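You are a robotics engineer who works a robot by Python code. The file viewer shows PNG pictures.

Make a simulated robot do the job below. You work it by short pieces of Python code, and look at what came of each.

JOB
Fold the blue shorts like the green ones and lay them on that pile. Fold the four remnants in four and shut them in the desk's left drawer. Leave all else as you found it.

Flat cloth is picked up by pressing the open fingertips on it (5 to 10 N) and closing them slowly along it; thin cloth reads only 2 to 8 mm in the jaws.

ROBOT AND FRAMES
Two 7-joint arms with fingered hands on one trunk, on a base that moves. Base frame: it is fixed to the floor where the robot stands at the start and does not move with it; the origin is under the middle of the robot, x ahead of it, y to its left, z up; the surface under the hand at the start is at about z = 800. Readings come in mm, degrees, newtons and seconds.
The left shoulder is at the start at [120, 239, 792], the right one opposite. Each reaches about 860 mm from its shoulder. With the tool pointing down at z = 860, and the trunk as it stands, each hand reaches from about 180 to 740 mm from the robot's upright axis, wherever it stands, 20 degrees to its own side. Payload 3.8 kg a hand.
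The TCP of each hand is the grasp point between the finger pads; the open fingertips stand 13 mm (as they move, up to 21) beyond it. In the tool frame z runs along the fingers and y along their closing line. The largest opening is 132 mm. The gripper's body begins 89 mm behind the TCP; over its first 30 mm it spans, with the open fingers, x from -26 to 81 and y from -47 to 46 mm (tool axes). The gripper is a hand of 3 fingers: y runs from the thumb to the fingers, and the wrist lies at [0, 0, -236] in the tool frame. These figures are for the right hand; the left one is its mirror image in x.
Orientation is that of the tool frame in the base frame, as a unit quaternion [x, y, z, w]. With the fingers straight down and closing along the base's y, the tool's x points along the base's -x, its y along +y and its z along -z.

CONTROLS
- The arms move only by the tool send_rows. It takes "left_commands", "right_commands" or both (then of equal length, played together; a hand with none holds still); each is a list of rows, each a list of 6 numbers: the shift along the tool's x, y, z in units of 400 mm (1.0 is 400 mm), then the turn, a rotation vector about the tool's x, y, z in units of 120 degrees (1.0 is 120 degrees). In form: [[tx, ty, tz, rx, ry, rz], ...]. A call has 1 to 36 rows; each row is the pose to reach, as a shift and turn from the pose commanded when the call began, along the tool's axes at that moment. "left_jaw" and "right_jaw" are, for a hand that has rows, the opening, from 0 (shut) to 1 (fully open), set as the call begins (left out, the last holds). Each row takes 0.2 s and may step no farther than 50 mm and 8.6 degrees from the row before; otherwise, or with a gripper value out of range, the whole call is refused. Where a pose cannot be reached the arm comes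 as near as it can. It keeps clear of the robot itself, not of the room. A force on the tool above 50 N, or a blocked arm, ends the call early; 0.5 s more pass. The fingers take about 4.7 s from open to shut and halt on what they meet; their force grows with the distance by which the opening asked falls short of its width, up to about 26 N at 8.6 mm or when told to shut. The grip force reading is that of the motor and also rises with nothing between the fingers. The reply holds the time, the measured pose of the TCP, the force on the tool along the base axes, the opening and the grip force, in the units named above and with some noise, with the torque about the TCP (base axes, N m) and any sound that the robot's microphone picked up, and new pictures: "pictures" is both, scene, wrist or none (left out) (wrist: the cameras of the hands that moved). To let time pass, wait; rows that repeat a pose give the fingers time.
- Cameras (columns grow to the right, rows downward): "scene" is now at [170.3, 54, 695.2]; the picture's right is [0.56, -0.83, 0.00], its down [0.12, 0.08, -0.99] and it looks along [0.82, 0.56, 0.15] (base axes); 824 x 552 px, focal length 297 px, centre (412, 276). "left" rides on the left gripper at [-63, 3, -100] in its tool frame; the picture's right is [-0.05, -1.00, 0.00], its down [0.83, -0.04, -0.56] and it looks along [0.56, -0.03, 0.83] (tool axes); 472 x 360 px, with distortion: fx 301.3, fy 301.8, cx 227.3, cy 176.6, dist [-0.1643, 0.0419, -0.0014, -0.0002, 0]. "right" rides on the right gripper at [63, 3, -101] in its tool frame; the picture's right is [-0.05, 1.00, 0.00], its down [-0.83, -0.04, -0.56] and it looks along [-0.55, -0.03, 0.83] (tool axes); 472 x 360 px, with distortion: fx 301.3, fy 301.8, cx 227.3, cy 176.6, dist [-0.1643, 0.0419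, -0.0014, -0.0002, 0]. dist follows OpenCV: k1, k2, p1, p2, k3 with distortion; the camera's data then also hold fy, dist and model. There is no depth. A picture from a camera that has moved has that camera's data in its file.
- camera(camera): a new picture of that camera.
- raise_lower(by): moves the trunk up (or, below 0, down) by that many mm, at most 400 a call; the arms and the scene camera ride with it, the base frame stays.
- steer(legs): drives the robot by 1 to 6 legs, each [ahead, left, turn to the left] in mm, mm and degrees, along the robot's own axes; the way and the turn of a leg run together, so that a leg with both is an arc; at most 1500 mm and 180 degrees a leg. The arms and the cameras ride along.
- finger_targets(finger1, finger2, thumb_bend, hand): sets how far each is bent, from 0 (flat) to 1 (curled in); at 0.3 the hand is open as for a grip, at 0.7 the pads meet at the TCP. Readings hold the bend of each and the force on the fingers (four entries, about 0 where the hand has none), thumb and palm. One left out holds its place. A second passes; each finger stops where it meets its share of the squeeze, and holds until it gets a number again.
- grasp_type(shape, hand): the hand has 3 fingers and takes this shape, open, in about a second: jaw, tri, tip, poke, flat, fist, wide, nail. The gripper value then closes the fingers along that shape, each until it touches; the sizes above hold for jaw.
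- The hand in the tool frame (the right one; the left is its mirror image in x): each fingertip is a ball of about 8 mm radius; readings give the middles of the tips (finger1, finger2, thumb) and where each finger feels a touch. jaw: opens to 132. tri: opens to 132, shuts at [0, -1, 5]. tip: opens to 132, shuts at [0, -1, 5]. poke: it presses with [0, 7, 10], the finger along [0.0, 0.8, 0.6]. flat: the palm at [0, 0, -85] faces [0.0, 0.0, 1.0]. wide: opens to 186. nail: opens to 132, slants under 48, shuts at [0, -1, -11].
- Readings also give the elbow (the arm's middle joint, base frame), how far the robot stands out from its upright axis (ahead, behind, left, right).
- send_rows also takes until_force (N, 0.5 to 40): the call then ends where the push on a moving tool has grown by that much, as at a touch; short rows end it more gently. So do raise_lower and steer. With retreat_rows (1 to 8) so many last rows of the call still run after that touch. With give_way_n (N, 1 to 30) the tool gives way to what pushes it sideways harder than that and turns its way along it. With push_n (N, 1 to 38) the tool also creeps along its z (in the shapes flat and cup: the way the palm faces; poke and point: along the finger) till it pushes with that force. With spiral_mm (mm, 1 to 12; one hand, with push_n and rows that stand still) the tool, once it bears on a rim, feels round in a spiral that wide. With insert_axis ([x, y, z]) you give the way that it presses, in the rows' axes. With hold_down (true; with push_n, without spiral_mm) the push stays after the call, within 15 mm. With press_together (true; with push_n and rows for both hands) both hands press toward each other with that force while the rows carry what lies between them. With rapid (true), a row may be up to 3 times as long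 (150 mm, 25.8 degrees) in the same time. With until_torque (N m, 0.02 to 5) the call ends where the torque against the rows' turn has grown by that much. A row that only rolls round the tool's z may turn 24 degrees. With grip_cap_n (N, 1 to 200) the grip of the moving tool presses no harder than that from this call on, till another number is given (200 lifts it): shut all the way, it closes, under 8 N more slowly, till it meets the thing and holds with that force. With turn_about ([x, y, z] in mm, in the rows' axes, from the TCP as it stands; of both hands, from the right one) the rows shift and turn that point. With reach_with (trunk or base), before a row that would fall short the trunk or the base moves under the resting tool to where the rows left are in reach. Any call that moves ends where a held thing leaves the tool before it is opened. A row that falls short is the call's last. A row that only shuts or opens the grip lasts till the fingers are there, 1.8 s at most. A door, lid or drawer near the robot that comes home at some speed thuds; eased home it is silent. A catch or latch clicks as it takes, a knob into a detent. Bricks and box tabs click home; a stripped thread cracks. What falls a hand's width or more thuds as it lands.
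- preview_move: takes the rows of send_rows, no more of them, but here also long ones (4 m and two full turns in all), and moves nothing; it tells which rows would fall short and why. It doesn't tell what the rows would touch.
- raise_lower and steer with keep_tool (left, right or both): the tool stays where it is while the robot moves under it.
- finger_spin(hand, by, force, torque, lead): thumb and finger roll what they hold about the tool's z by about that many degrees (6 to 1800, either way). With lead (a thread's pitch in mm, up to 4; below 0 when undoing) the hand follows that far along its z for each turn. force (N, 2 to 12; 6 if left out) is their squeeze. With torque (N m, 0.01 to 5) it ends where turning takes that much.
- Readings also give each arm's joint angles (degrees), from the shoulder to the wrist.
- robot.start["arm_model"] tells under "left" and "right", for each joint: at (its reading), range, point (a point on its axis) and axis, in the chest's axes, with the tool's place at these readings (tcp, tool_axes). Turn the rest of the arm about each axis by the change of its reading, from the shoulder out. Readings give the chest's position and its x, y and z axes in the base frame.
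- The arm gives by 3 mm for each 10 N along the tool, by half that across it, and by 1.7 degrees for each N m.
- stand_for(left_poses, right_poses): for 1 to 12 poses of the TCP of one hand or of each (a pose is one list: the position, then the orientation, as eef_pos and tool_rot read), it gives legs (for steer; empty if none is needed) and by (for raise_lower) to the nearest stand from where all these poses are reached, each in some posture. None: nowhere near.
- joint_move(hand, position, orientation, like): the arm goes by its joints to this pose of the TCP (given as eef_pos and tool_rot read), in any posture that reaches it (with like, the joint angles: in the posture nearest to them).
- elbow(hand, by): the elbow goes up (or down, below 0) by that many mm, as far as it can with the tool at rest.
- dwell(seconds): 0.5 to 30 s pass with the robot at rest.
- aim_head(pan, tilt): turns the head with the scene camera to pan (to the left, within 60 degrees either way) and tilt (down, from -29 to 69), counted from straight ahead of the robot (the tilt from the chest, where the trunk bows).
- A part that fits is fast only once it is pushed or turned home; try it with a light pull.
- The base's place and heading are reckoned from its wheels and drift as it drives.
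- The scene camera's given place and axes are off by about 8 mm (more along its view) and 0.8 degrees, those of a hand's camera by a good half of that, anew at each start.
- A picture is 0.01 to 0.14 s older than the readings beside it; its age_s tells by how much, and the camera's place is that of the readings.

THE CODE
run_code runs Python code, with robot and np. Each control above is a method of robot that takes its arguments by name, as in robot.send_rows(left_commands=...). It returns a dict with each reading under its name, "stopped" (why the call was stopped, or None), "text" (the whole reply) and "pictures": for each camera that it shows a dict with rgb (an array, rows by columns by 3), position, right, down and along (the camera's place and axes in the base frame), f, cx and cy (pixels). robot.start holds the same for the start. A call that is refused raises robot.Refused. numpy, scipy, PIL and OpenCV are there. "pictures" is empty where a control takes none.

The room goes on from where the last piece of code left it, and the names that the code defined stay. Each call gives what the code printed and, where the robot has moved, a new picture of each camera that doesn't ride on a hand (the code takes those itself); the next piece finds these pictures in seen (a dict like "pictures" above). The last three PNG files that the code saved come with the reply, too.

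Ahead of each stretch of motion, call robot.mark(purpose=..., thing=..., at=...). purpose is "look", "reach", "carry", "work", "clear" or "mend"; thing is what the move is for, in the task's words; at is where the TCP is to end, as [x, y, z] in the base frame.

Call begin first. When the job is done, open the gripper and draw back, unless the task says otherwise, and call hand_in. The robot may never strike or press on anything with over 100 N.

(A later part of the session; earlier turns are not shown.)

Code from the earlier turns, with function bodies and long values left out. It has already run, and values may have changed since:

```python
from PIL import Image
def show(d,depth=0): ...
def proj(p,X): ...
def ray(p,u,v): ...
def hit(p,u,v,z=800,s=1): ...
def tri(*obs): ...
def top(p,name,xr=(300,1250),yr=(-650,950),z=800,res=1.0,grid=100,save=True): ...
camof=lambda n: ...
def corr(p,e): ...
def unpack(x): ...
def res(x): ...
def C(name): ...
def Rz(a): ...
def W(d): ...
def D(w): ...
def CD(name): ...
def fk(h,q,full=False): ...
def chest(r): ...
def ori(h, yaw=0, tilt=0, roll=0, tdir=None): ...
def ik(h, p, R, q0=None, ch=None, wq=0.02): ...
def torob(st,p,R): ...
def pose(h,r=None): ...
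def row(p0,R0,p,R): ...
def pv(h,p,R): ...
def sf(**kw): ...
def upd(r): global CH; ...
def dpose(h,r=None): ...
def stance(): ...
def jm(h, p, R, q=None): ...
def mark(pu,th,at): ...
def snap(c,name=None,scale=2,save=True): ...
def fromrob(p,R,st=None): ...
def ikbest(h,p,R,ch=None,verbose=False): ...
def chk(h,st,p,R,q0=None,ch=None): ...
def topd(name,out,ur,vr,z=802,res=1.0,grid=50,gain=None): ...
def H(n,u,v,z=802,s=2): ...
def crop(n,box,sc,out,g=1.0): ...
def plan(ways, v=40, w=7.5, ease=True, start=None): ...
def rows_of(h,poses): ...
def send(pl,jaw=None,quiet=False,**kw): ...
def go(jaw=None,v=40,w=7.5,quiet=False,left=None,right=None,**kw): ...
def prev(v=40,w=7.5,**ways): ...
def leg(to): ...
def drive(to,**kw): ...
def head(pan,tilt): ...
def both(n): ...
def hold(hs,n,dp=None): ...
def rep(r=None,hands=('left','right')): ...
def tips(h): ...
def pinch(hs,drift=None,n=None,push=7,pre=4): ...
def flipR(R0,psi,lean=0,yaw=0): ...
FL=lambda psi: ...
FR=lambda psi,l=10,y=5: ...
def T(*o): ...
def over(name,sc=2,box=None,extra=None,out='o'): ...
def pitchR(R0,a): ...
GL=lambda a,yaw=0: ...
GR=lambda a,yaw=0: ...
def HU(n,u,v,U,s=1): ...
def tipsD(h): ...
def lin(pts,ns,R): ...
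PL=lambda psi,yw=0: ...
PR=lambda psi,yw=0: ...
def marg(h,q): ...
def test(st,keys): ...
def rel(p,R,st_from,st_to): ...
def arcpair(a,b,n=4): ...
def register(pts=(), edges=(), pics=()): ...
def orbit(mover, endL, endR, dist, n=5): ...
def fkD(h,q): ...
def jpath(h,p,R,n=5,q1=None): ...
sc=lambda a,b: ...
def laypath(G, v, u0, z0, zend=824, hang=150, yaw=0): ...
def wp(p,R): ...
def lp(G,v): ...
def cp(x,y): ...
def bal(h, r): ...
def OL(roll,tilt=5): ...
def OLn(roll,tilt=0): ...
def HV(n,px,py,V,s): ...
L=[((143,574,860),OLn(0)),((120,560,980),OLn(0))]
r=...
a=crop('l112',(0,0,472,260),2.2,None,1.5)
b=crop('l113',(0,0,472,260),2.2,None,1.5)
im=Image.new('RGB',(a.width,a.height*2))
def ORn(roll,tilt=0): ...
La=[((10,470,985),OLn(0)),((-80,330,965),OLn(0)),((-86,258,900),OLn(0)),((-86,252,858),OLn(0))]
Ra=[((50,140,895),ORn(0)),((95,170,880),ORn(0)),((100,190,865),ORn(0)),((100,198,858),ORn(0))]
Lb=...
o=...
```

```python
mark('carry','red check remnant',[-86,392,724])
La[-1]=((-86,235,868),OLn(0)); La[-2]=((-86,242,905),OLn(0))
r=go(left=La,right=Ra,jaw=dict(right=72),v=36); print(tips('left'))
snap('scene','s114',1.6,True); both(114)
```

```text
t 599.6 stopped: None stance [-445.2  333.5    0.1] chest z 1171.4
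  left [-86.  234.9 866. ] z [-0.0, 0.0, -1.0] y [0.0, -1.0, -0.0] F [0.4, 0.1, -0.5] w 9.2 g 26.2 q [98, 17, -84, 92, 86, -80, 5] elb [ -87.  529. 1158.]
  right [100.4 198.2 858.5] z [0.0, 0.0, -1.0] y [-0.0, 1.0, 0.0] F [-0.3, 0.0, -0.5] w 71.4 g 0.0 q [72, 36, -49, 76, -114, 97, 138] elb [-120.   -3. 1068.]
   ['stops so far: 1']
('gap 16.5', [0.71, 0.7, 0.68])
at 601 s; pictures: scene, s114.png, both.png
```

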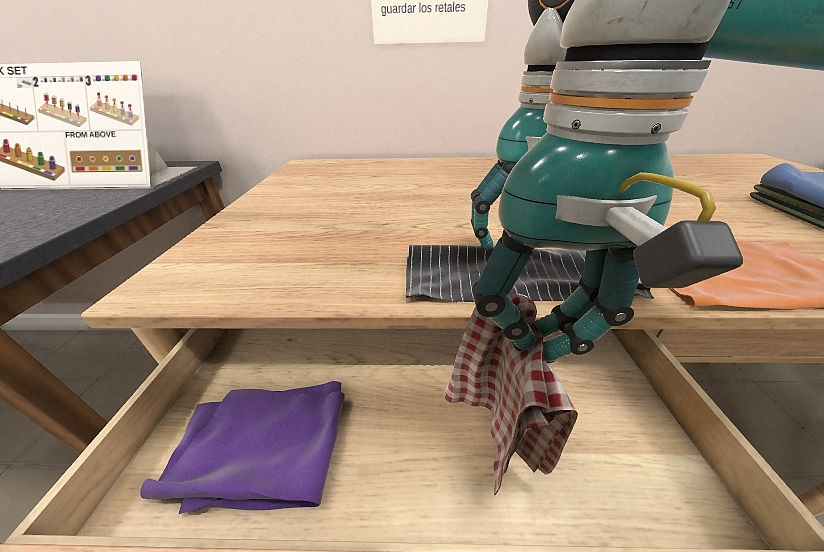

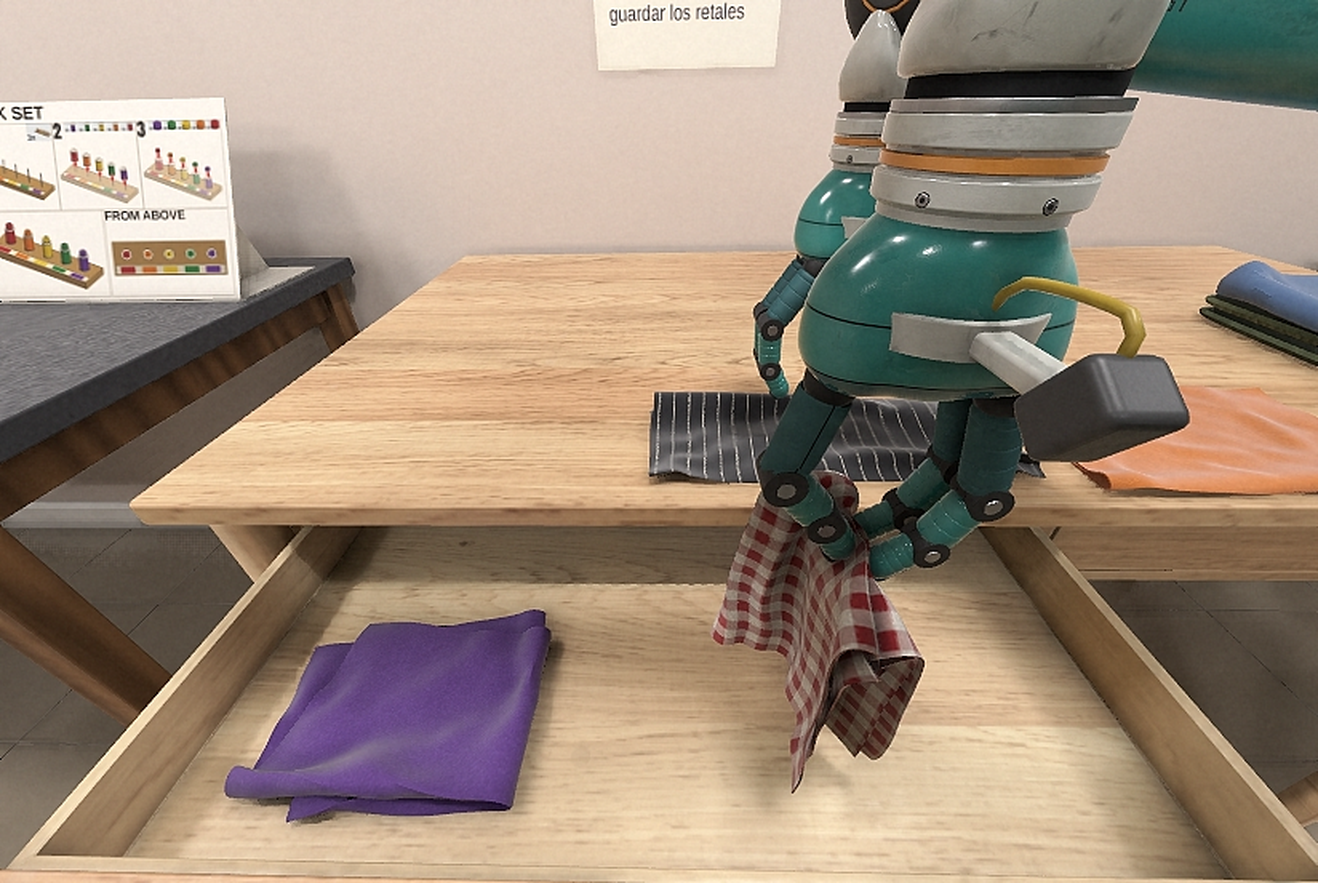

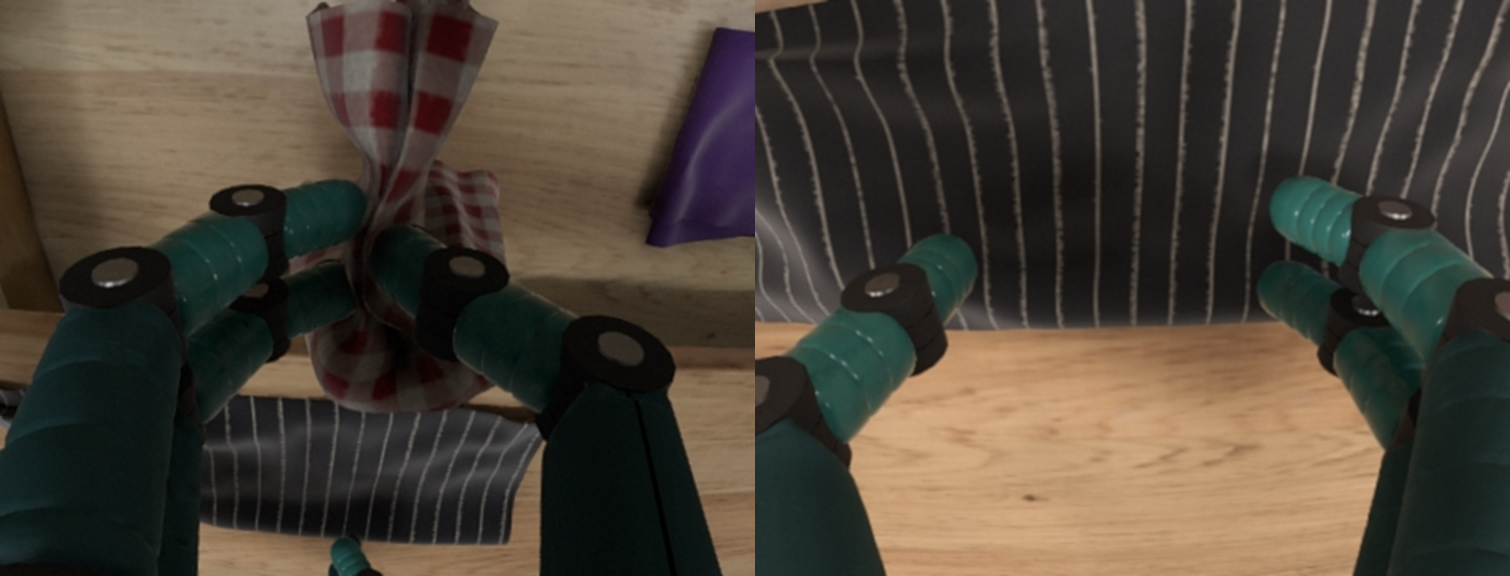

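```python
def layL(vend,rollend=-44,u=-86,z0=868):
    return [((u,vend+148,z0),OLn(0)),((u,vend+146,840),OLn(-3)),((u,vend+118,806),OLn(-11)),((u,vend+68,762),OLn(rollend*.55)),((u,vend+26,732),OLn(rollend*.85)),((u,vend,722),OLn(rollend))]
for ve,ro in ((270,-44),(270,-36),(280,-36)):
    o=prev(left=layL(ve,ro),v=30); print(ve,ro,o['text'][:300].split('\n')[0])
```

```text
15 rows: ['left hand would fall short: row 15 (row 15: the arm is stretched; short by 15.0 mm and 4.0 degrees; the last pose is in reach with the trunk moved by -100.0 mm; with reach_with the robot looks for a place from which the rows are in reach)']
270 -44 left hand would fall short: row 15 (row 15: the arm is stretched; short by 15.0 mm and 4.0 degrees; the last pose is in reach with the trunk moved by -100.0 mm; with reach_with the robot looks for a place from which the rows are in reach)
15 rows: ['every row is in reach']
270 -36 every row is in reach
15 rows: ['every row is in reach']
280 -36 every row is in reach
at 602 s; pictures: scene
```

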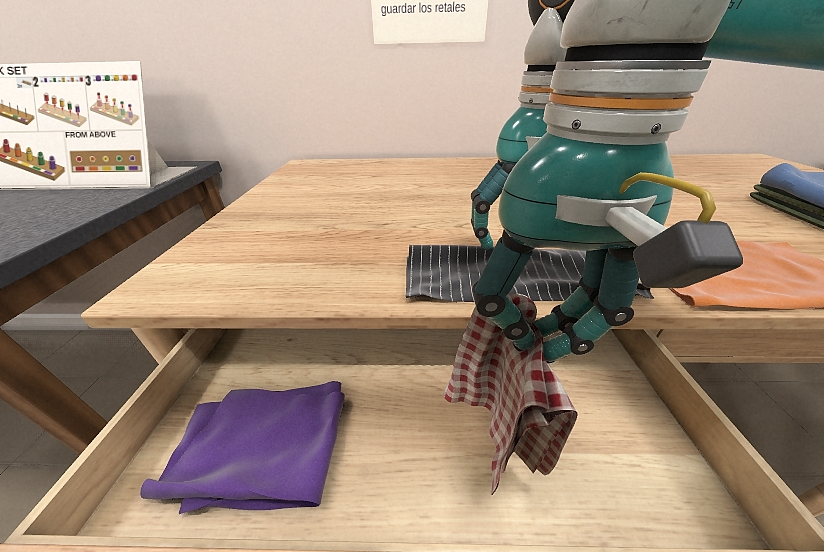

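```python
Lb=[((-86,320,882),OLn(0)),((-86,398,872),OLn(0)),((-86,402,845),OLn(-2)),((-86,378,808),OLn(-10)),((-86,332,763),OLn(-21)),((-86,292,732),OLn(-31)),((-86,268,720),OLn(-36))]
o=prev(left=Lb,v=22); print(o['text'][:200].split('\n')[0])
if 'every row' in o['text'][:60]:
    mark('carry','red check remnant',[-86,268,720])
    r=go(left=Lb,v=22)
    snap('scene','s115',1.6,True); snap('left','l115',save=False); crop('l115',(0,0,472,360),2.2,'b',1.6)
```

```text
19 rows: ['every row is in reach']
every row is in reach
t 606.0 stopped: None stance [-445.1  333.5    0.1] chest z 1171.0
  left [-85.8 269.6 720.6] z [0.0, 0.59, -0.81] y [-0.0, -0.81, -0.59] F [0.2, 0.7, 0.0] w 8.8 g 26.4 q [86, -19, -102, 35, 81, -97, -14] elb [-186.  376. 1050.]
   ['stops so far: 1']
at 606 s; pictures: scene, s115.png, b.png
```

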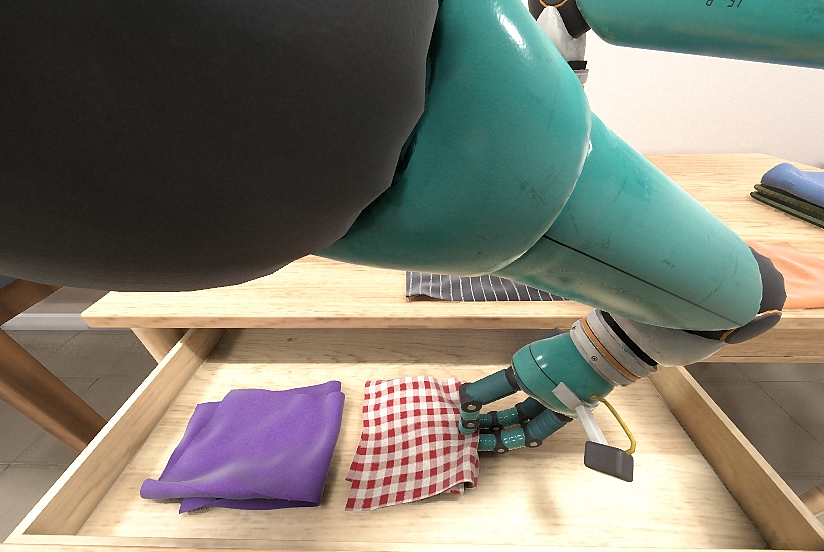

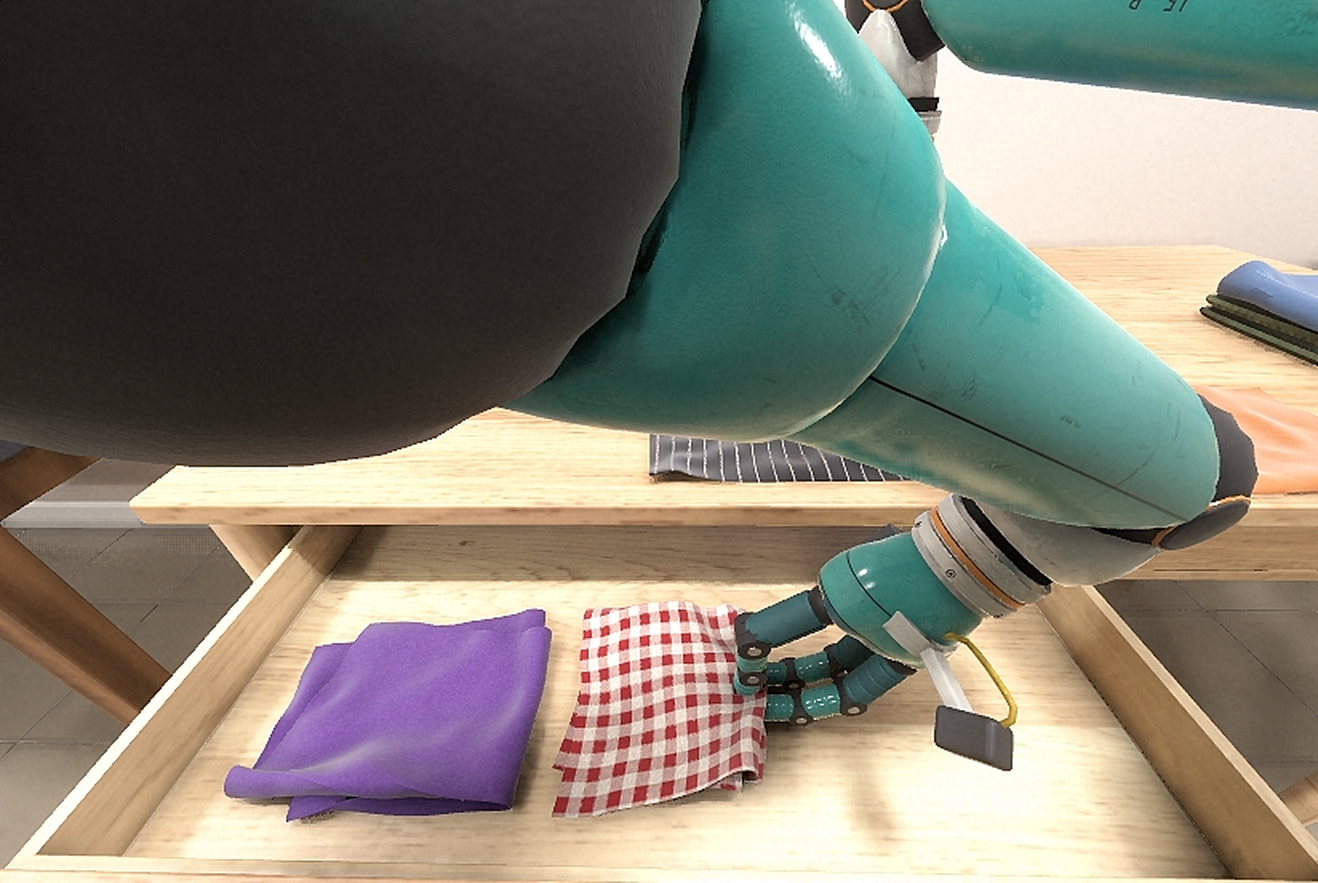

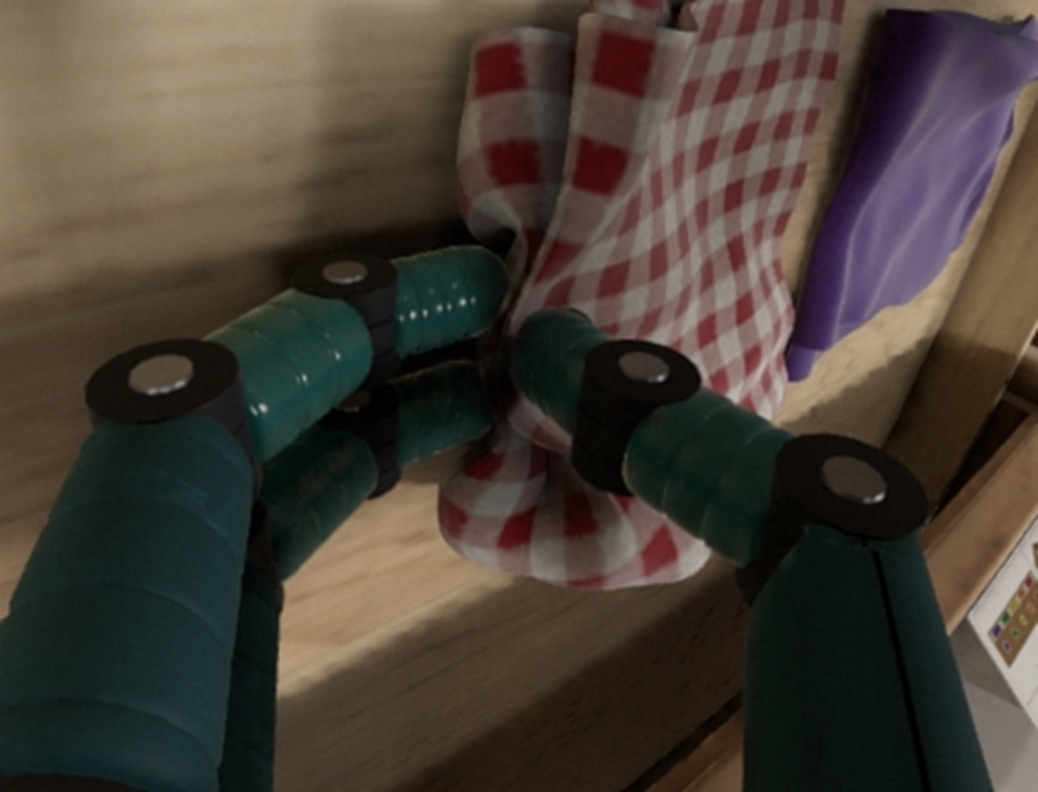

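```python
mark('clear','red check remnant',[-95,520,800])
L=[((-86,256,738),OLn(-32)),((-86,256,775),OLn(-22)),((-90,360,810),OLn(-6)),((-100,530,790),OLn(0))]
o=prev(left=[((-86,267,727),OLn(-36))]+L,v=28); print(o['text'][:200].split('\n')[0])
if 'every row' in o['text'][:60]:
    r=send({'left':lin([(-86,269,720),(-86,267,727)],[5],OLn(-36))},jaw=dict(left=28),quiet=True); print(r['stopped'],r['left_force'])
    r=go(left=L[:2],v=24,quiet=True)
    r=go(left=L[2:],jaw=dict(left=76),v=36)
    snap('scene','s116',1.6,True); snap('left','l116',save=False); crop('l116',(0,0,472,360),2.2,'b',1.6); crop('s116',(300,350,540,540),5,'a')
```

```text
14 rows: ['every row is in reach']
every row is in reach
None [0.2, 0.5, -0.3]
t 610.9 stopped: None stance [-445.2  333.5    0.1] chest z 1171.8
  left [-100.4  530.2  787.5] z [-0.0, -0.0, -1.0] y [-0.0, -1.0, 0.0] F [0.6, 0.1, 0.0] w 75.8 g 0.1 q [81, 64, -94, 123, 71, -65, -10] elb [-169.  789. 1157.]
   ['stops so far: 1']
at 611 s; pictures: scene, s116.png, b.png, a.png
```

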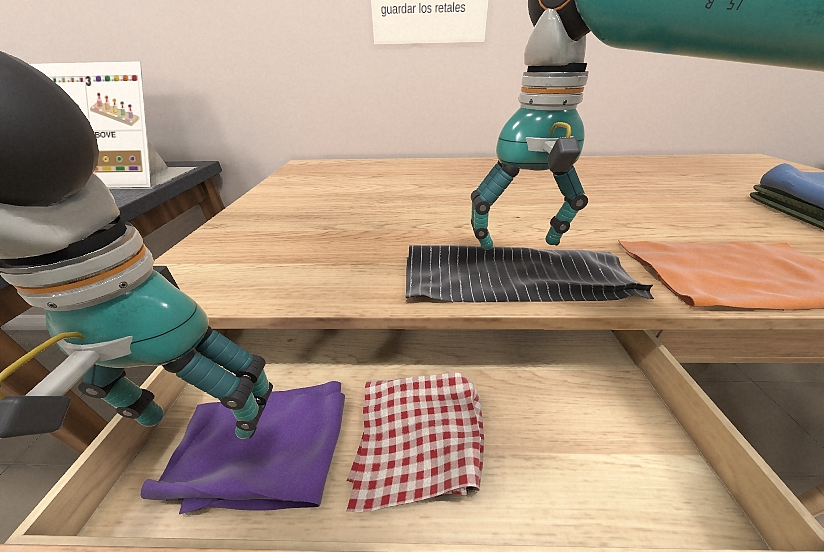

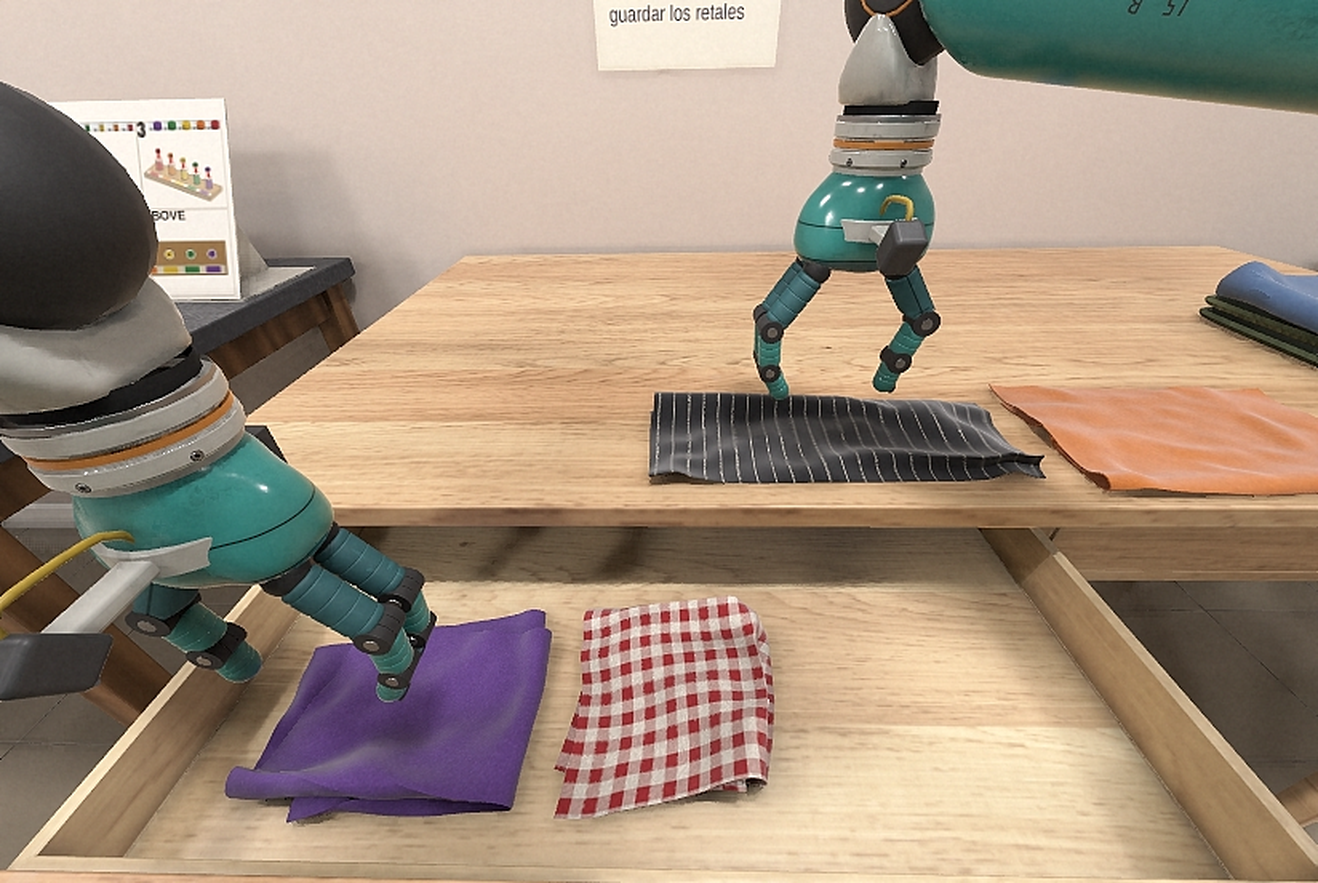

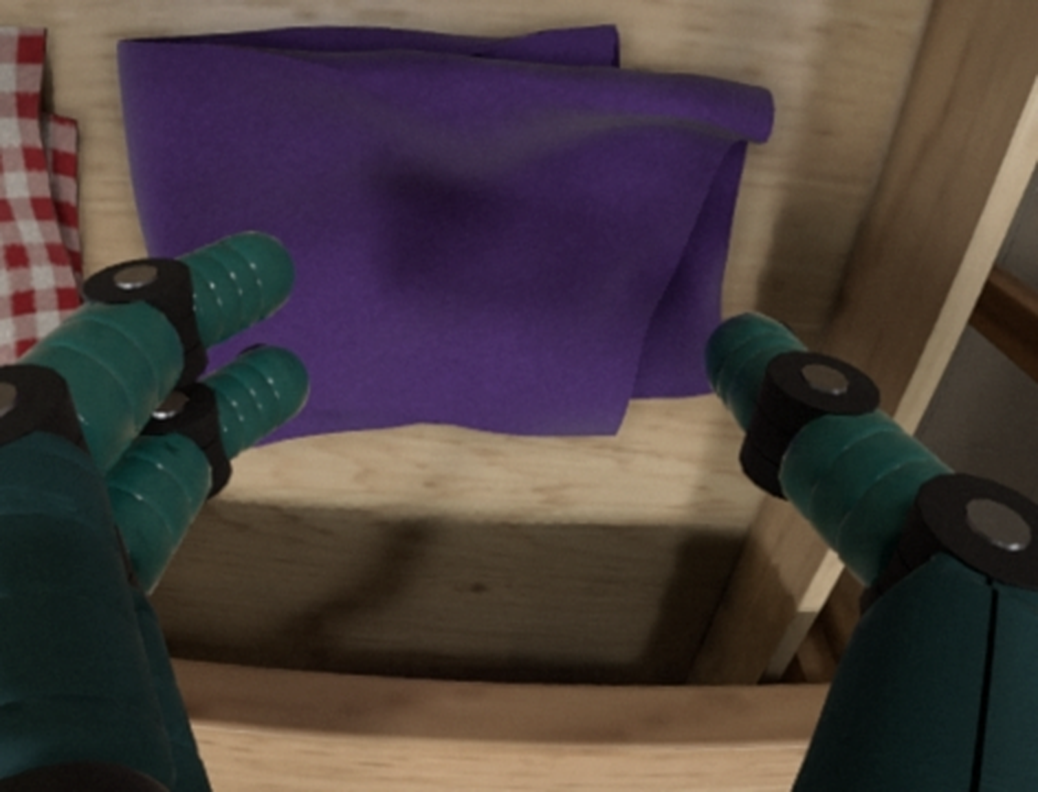

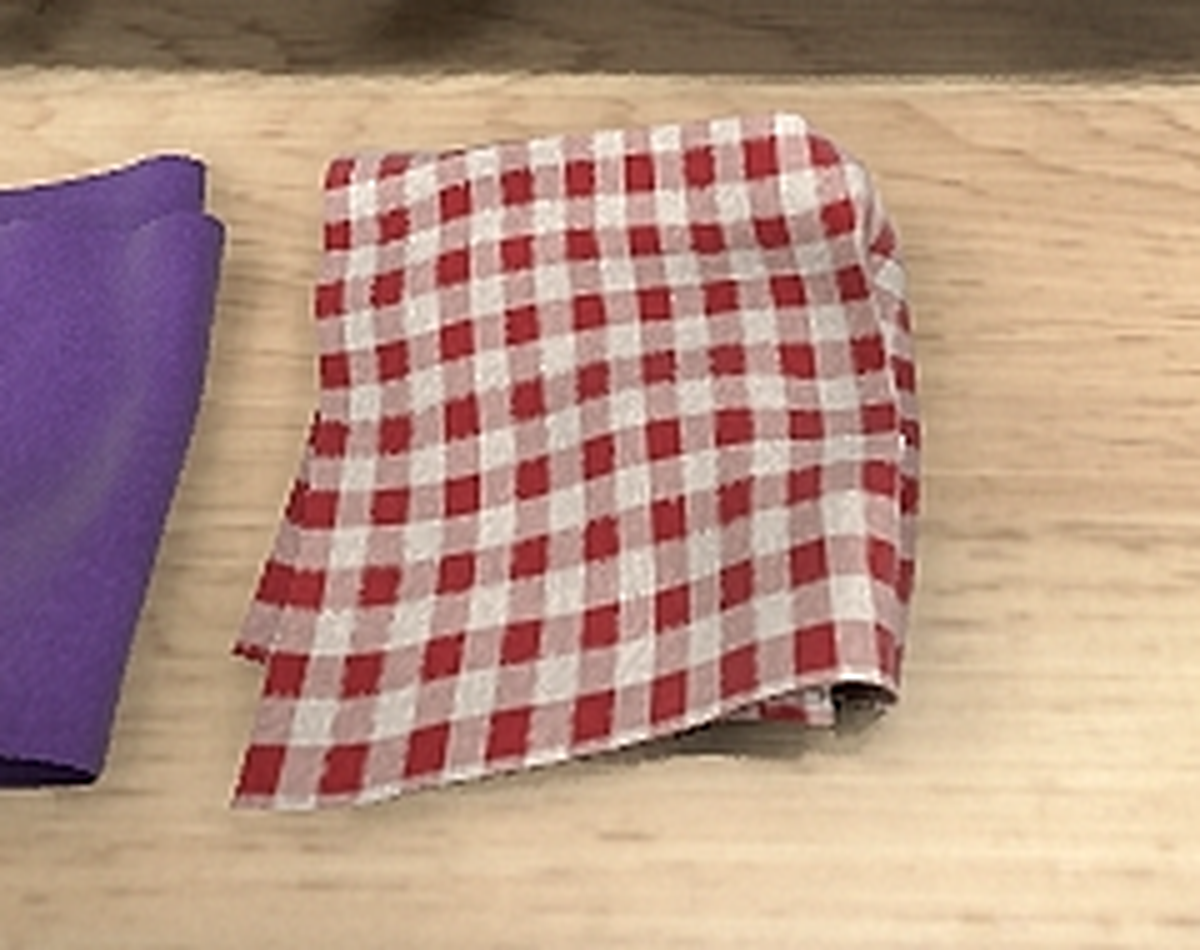

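```python
for n,p_,z in [('low corner',(617,25),700),('up closed',(773,112),712),('fold near',(118,42),705),('outer edge',(700,215),702),('outer edge2',(650,325),701),('outer corner',(617,435),700),('inner edge',(728,250),698),('inner edge0',(745,150),699)]: print(n,H('l116',*p_,z,2.2))
print('up closed tri',T(('l116',772,112,2.2),('s116',226,783,1.6)),'low corner',T(('l116',617,25,2.2),('s116',288,821,1.6)),'fold',T(('l116',118,42,2.2),('s116',512,807,1.6)))
topd('s116','t',(-200,30),(230,680),705,0.4)
print(tipsD('left'))
```

```text
low corner [-146.6  556.6  700. ]
up closed [-129.6  599.3  712. ]
fold near [-140.3  422.1  705. ]
outer edge [-96.2 588.  702. ]
outer edge2 [-57.6 579.2 701. ]
outer corner [-11.  575.2 700. ]
inner edge [-84.2 600.7 698. ]
inner edge0 [-115.9  598.7  699. ]
up closed tri (array([-135.2,  598.8,  718.1]), array([5.2, 5.2])) low corner (array([-150.9,  557.4,  706.2]), array([4.3, 4.3])) fold (array([-144.9,  427. ,  711. ]), array([4.2, 4.2]))
[[-112.6  483.8  781.2]
 [ -88.3  485.2  782.8]
 [-100.7  577.   783.8]]
at 611 s; pictures: t.png
```

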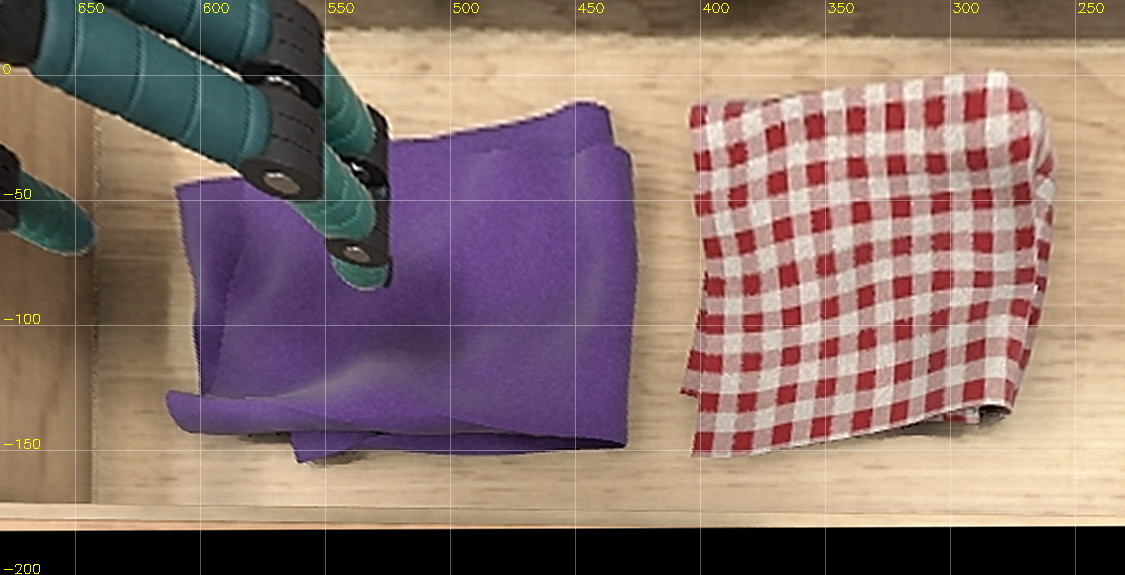

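```python
mark('mend','purple remnant',[-102,559,708])
r=go(left=[((-102,537,740),OLn(0)),((-102,537,713),OLn(0))],v=24,quiet=True)
r=send(hold(['left'],4),push_n=5); print(bal('left',r),tipsD('left'))
r=send(hold(['left'],6,dict(left=[0,23,0])),jaw=dict(left=47),push_n=5); print(bal('left',r),tipsD('left'))
snap('scene','s117',1.6,False); crop('s117',(110,350,370,540),5,'a',1.2); snap('left','l117',save=False); crop('l117',(0,0,472,300),2.6,'b',1.9)
```

```text
t 613.5 stopped: None stance [-445.2  333.5    0.1] chest z 1171.6
  left [-101.9  536.7  711.9] z [-0.0, -0.01, -1.0] y [0.0, -1.0, 0.01] F [-0.9, 1.2, 5.5] w 76.2 g 0.0 q [72, 58, -97, 114, 63, -60, -10] elb [-171.  781. 1109.]
   ['stops so far: 1']
(array([-0.3, -0. ,  0.1]), array([-1.1, -1. , -5.5]), np.float64(62.1)) [[-114.7  490.1  707.4]
 [ -89.9  491.   707.7]
 [-102.5  583.6  708.1]]
t 615.2 stopped: None stance [-445.1  333.5    0.1] chest z 1171.7
  left [-101.4  558.1  710.6] z [0.0, -0.0, -1.0] y [0.01, -1.0, 0.0] F [0.5, -1.1, 6.7] w 23.5 g 1.4 q [72, 62, -97, 114, 63, -58, -12] elb [-181.  794. 1115.]
   ['stops so far: 1']
(array([-0.2,  0. , -0. ]), array([ 0.7,  1. , -6.7]), np.float64(31.4)) [[-113.4  540.9  706.7]
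 [ -89.9  540.3  707.3]
 [-101.   575.6  707.8]]
at 615 s; pictures: scene, a.png, b.png
```

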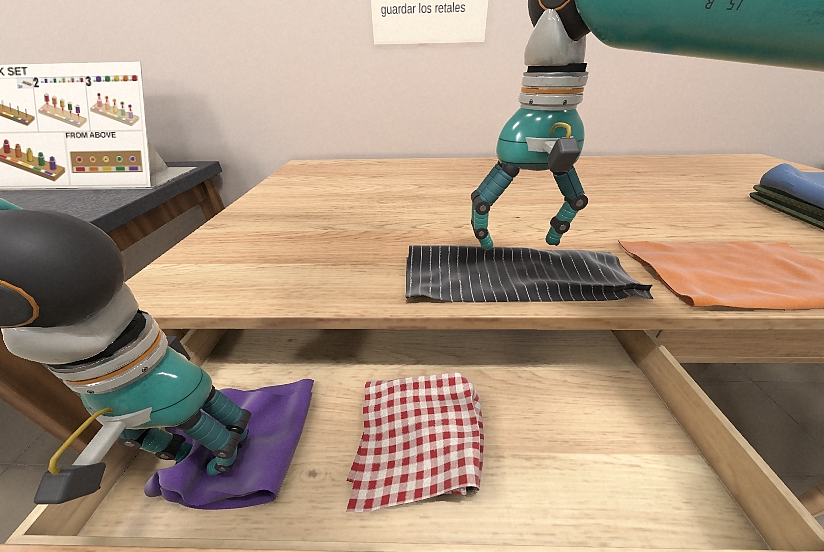

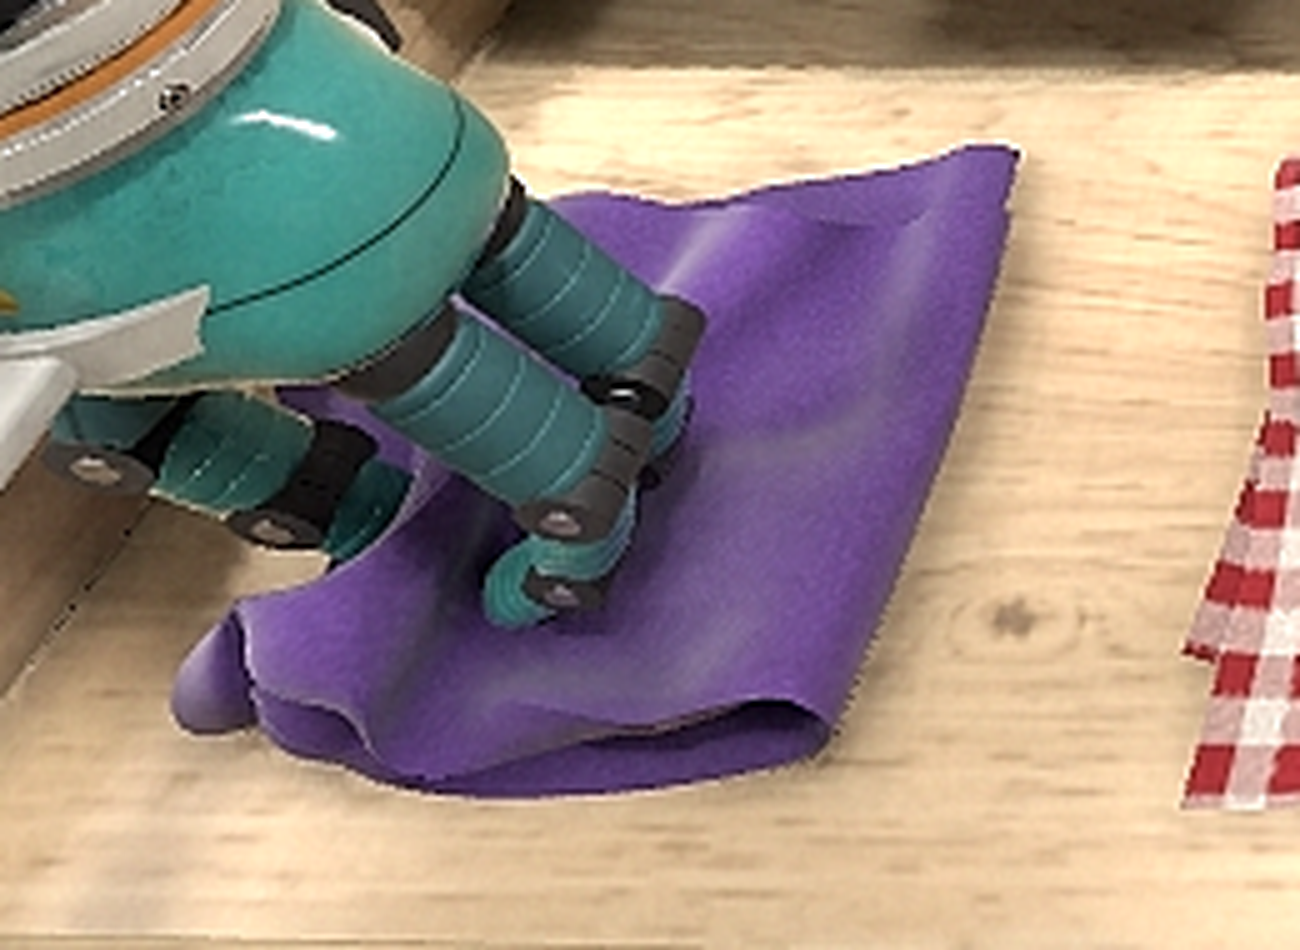

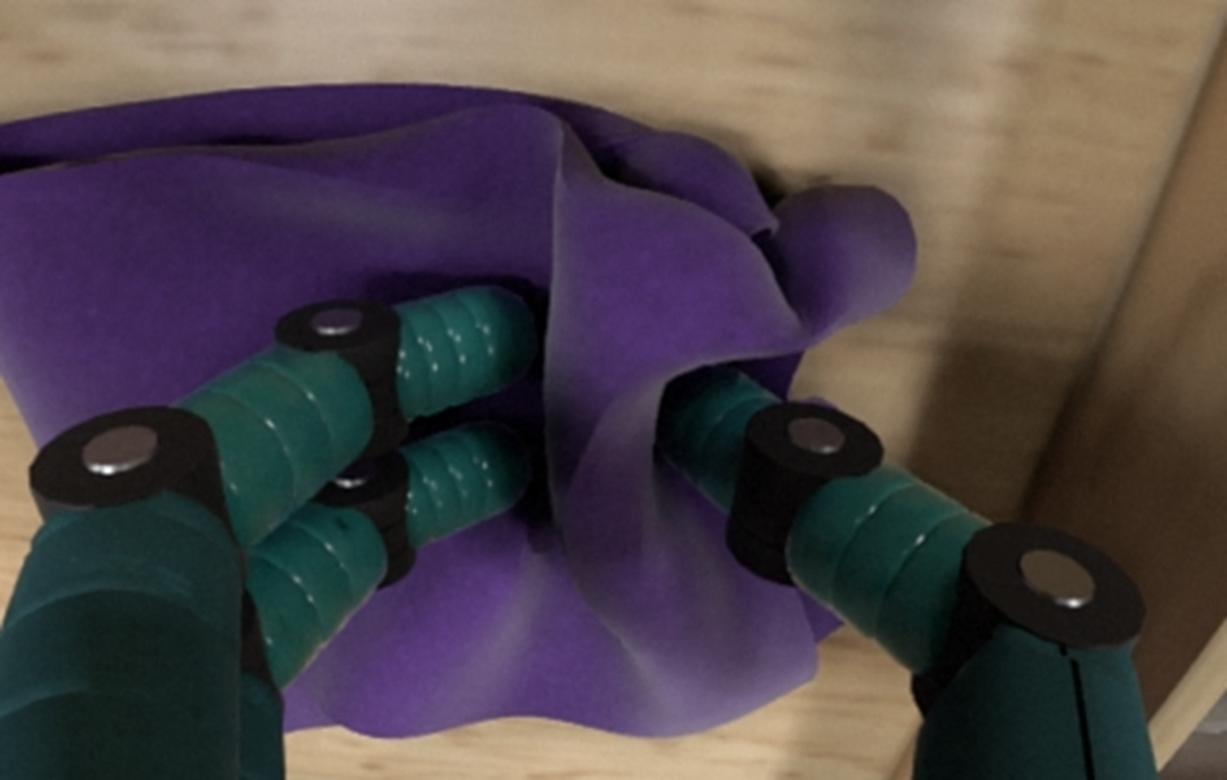

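```python
p,_=dpose('left')
r=send({'left':lin([p,p+[0,0,14],p+[0,-4,62]],[2,3],OLn(0))},jaw=dict(left=30))
snap('scene','s118',1.6,False); crop('s118',(110,350,370,540),5,'a',1.3); snap('left','l118',save=False); crop('l118',(0,0,472,300),2.6,'b',2.0)
```

```text
t 616.7 stopped: None stance [-445.2  333.5    0.1] chest z 1171.6
  left [-102.2  555.8  770.5] z [0.0, 0.0, -1.0] y [-0.01, -1.0, -0.0] F [0.2, 0.3, -0.1] w 30.3 g 0.0 q [77, 66, -94, 122, 68, -64, -12] elb [-185.  804. 1150.]
   ['stops so far: 1']
at 617 s; pictures: scene, a.png, b.png
```

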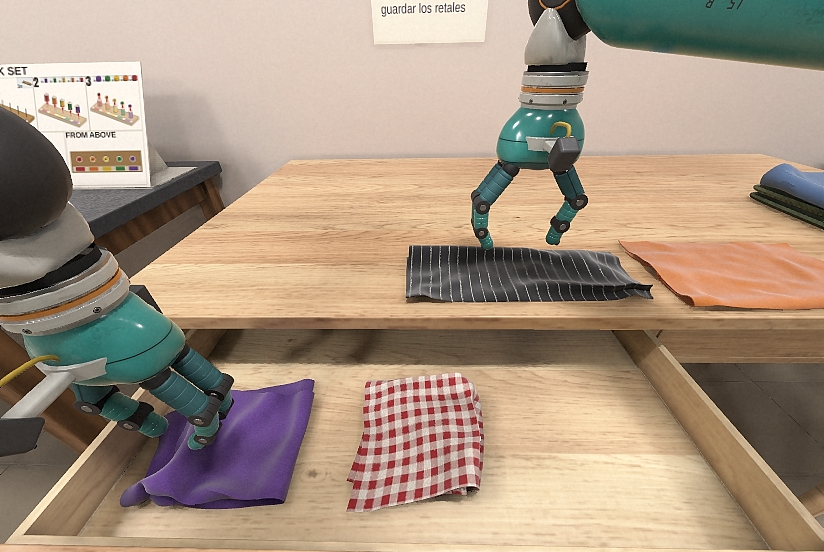

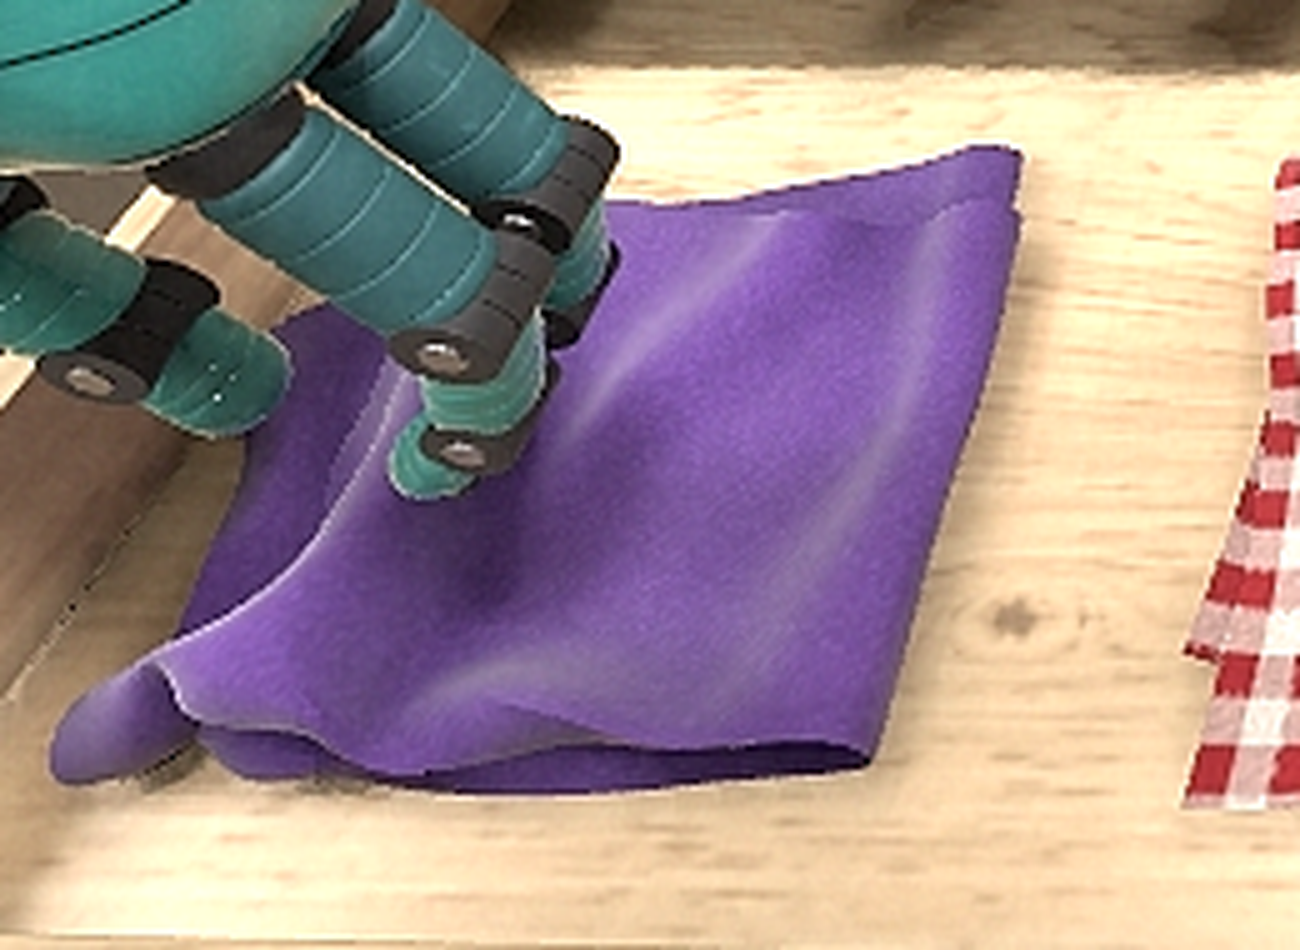

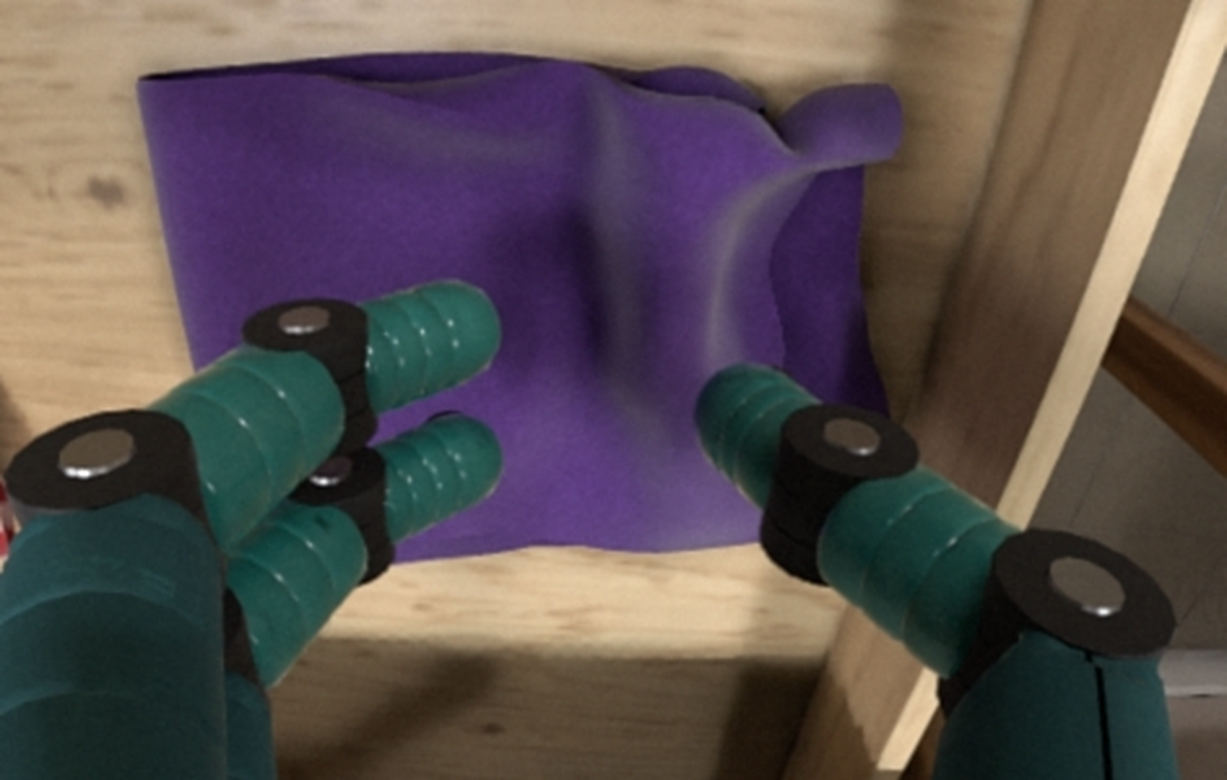

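```python
for n,p_,z in [('ridge R shoulder',(615,230),718),('ridge L shoulder',(730,240),720),('foot R',(560,250),704),('outer edge',(772,260),703),('inner edge',(862,240),698),('low corner',(765,108),700),('up closed',(902,120),708),('fold',(140,78),705),('fold2',(193,360),705)]: print(n,H('l118',*p_,z,2.6))
def c2(x,y): return (110+x/5,350+y/5,1)
print('arch peak',T(('l118',795,150,2.6),('s118',*c2(155,660))),'low corner',T(('l118',765,108,2.6),('s118',*c2(197,732))),'end',T(('l118',900,110,2.6),('s118',*c2(50,755))))
```

```text
ridge R shoulder [-110.8  558.5  718. ]
ridge L shoulder [-110.6  582.   720. ]
foot R [-101.1  547.2  704. ]
outer edge [-101.1  595.8  703. ]
inner edge [-105.8  617.9  698. ]
low corner [-133.9  589.8  700. ]
up closed [-135.3  617.3  708. ]
fold [-137.9  457.2  705. ]
fold2 [-70.8 455.6 705. ]
arch peak (array([-137.2,  588.5,  738.1]), array([4.1, 4.1])) low corner (array([-141.4,  586.9,  718.9]), array([4.8, 4.8])) end (array([-142.9,  616.5,  712.6]), array([5.3, 5.3]))
at 617 s; pictures: none, as the robot has not moved
```

```python
r=send({'left':lin([dpose('left')[0],(-98,571,745),(-98,571,716)],[2,3],OLn(0))},jaw=dict(left=44),quiet=True)
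r=send(hold(['left'],9),jaw=dict(left=0)); print(tips('left'))
snap('left','l119',save=False)
if r['left_finger_force']>20:
    r=go(left=[((-98,566,738),OLn(0))],v=10); print(tips('left'))
snap('scene','s120',1.6,False); crop('s120',(90,350,350,540),5,'a',1.3); snap('left','l120',save=False)
a=crop('l119',(0,0,472,260),2.2,None,2.0); b=crop('l120',(0,0,472,260),2.2,None,2.0)
im=Image.new('RGB',(a.width,a.height*2)); im.paste(a,(0,0)); im.paste(b,(0,a.height)); im.save('b.png')
```

```text
t 622.1 stopped: None stance [-445.2  333.5    0.1] chest z 1171.6
  left [-97.5 570.8 716.3] z [-0.01, -0.0, -1.0] y [0.0, -1.0, 0.0] F [0.1, 0.9, 3.1] w 0.0 g 26.2 q [71, 64, -96, 114, 64, -58, -16] elb [-187.  801. 1120.]
   ['stops so far: 1']
('gap 17.6', [0.7, 0.71, 0.7])
t 623.4 stopped: None stance [-445.2  333.5    0.1] chest z 1171.4
  left [-98.2 566.2 737. ] z [0.01, 0.0, -1.0] y [0.0, -1.0, -0.0] F [0.3, 0.6, -0.1] w 0.0 g 26.0 q [74, 65, -96, 118, 65, -60, -14] elb [-186.  804. 1133.]
   ['stops so far: 1']
('gap 17.6', [0.7, 0.71, 0.7])
at 623 s; pictures: scene, a.png, b.png
```

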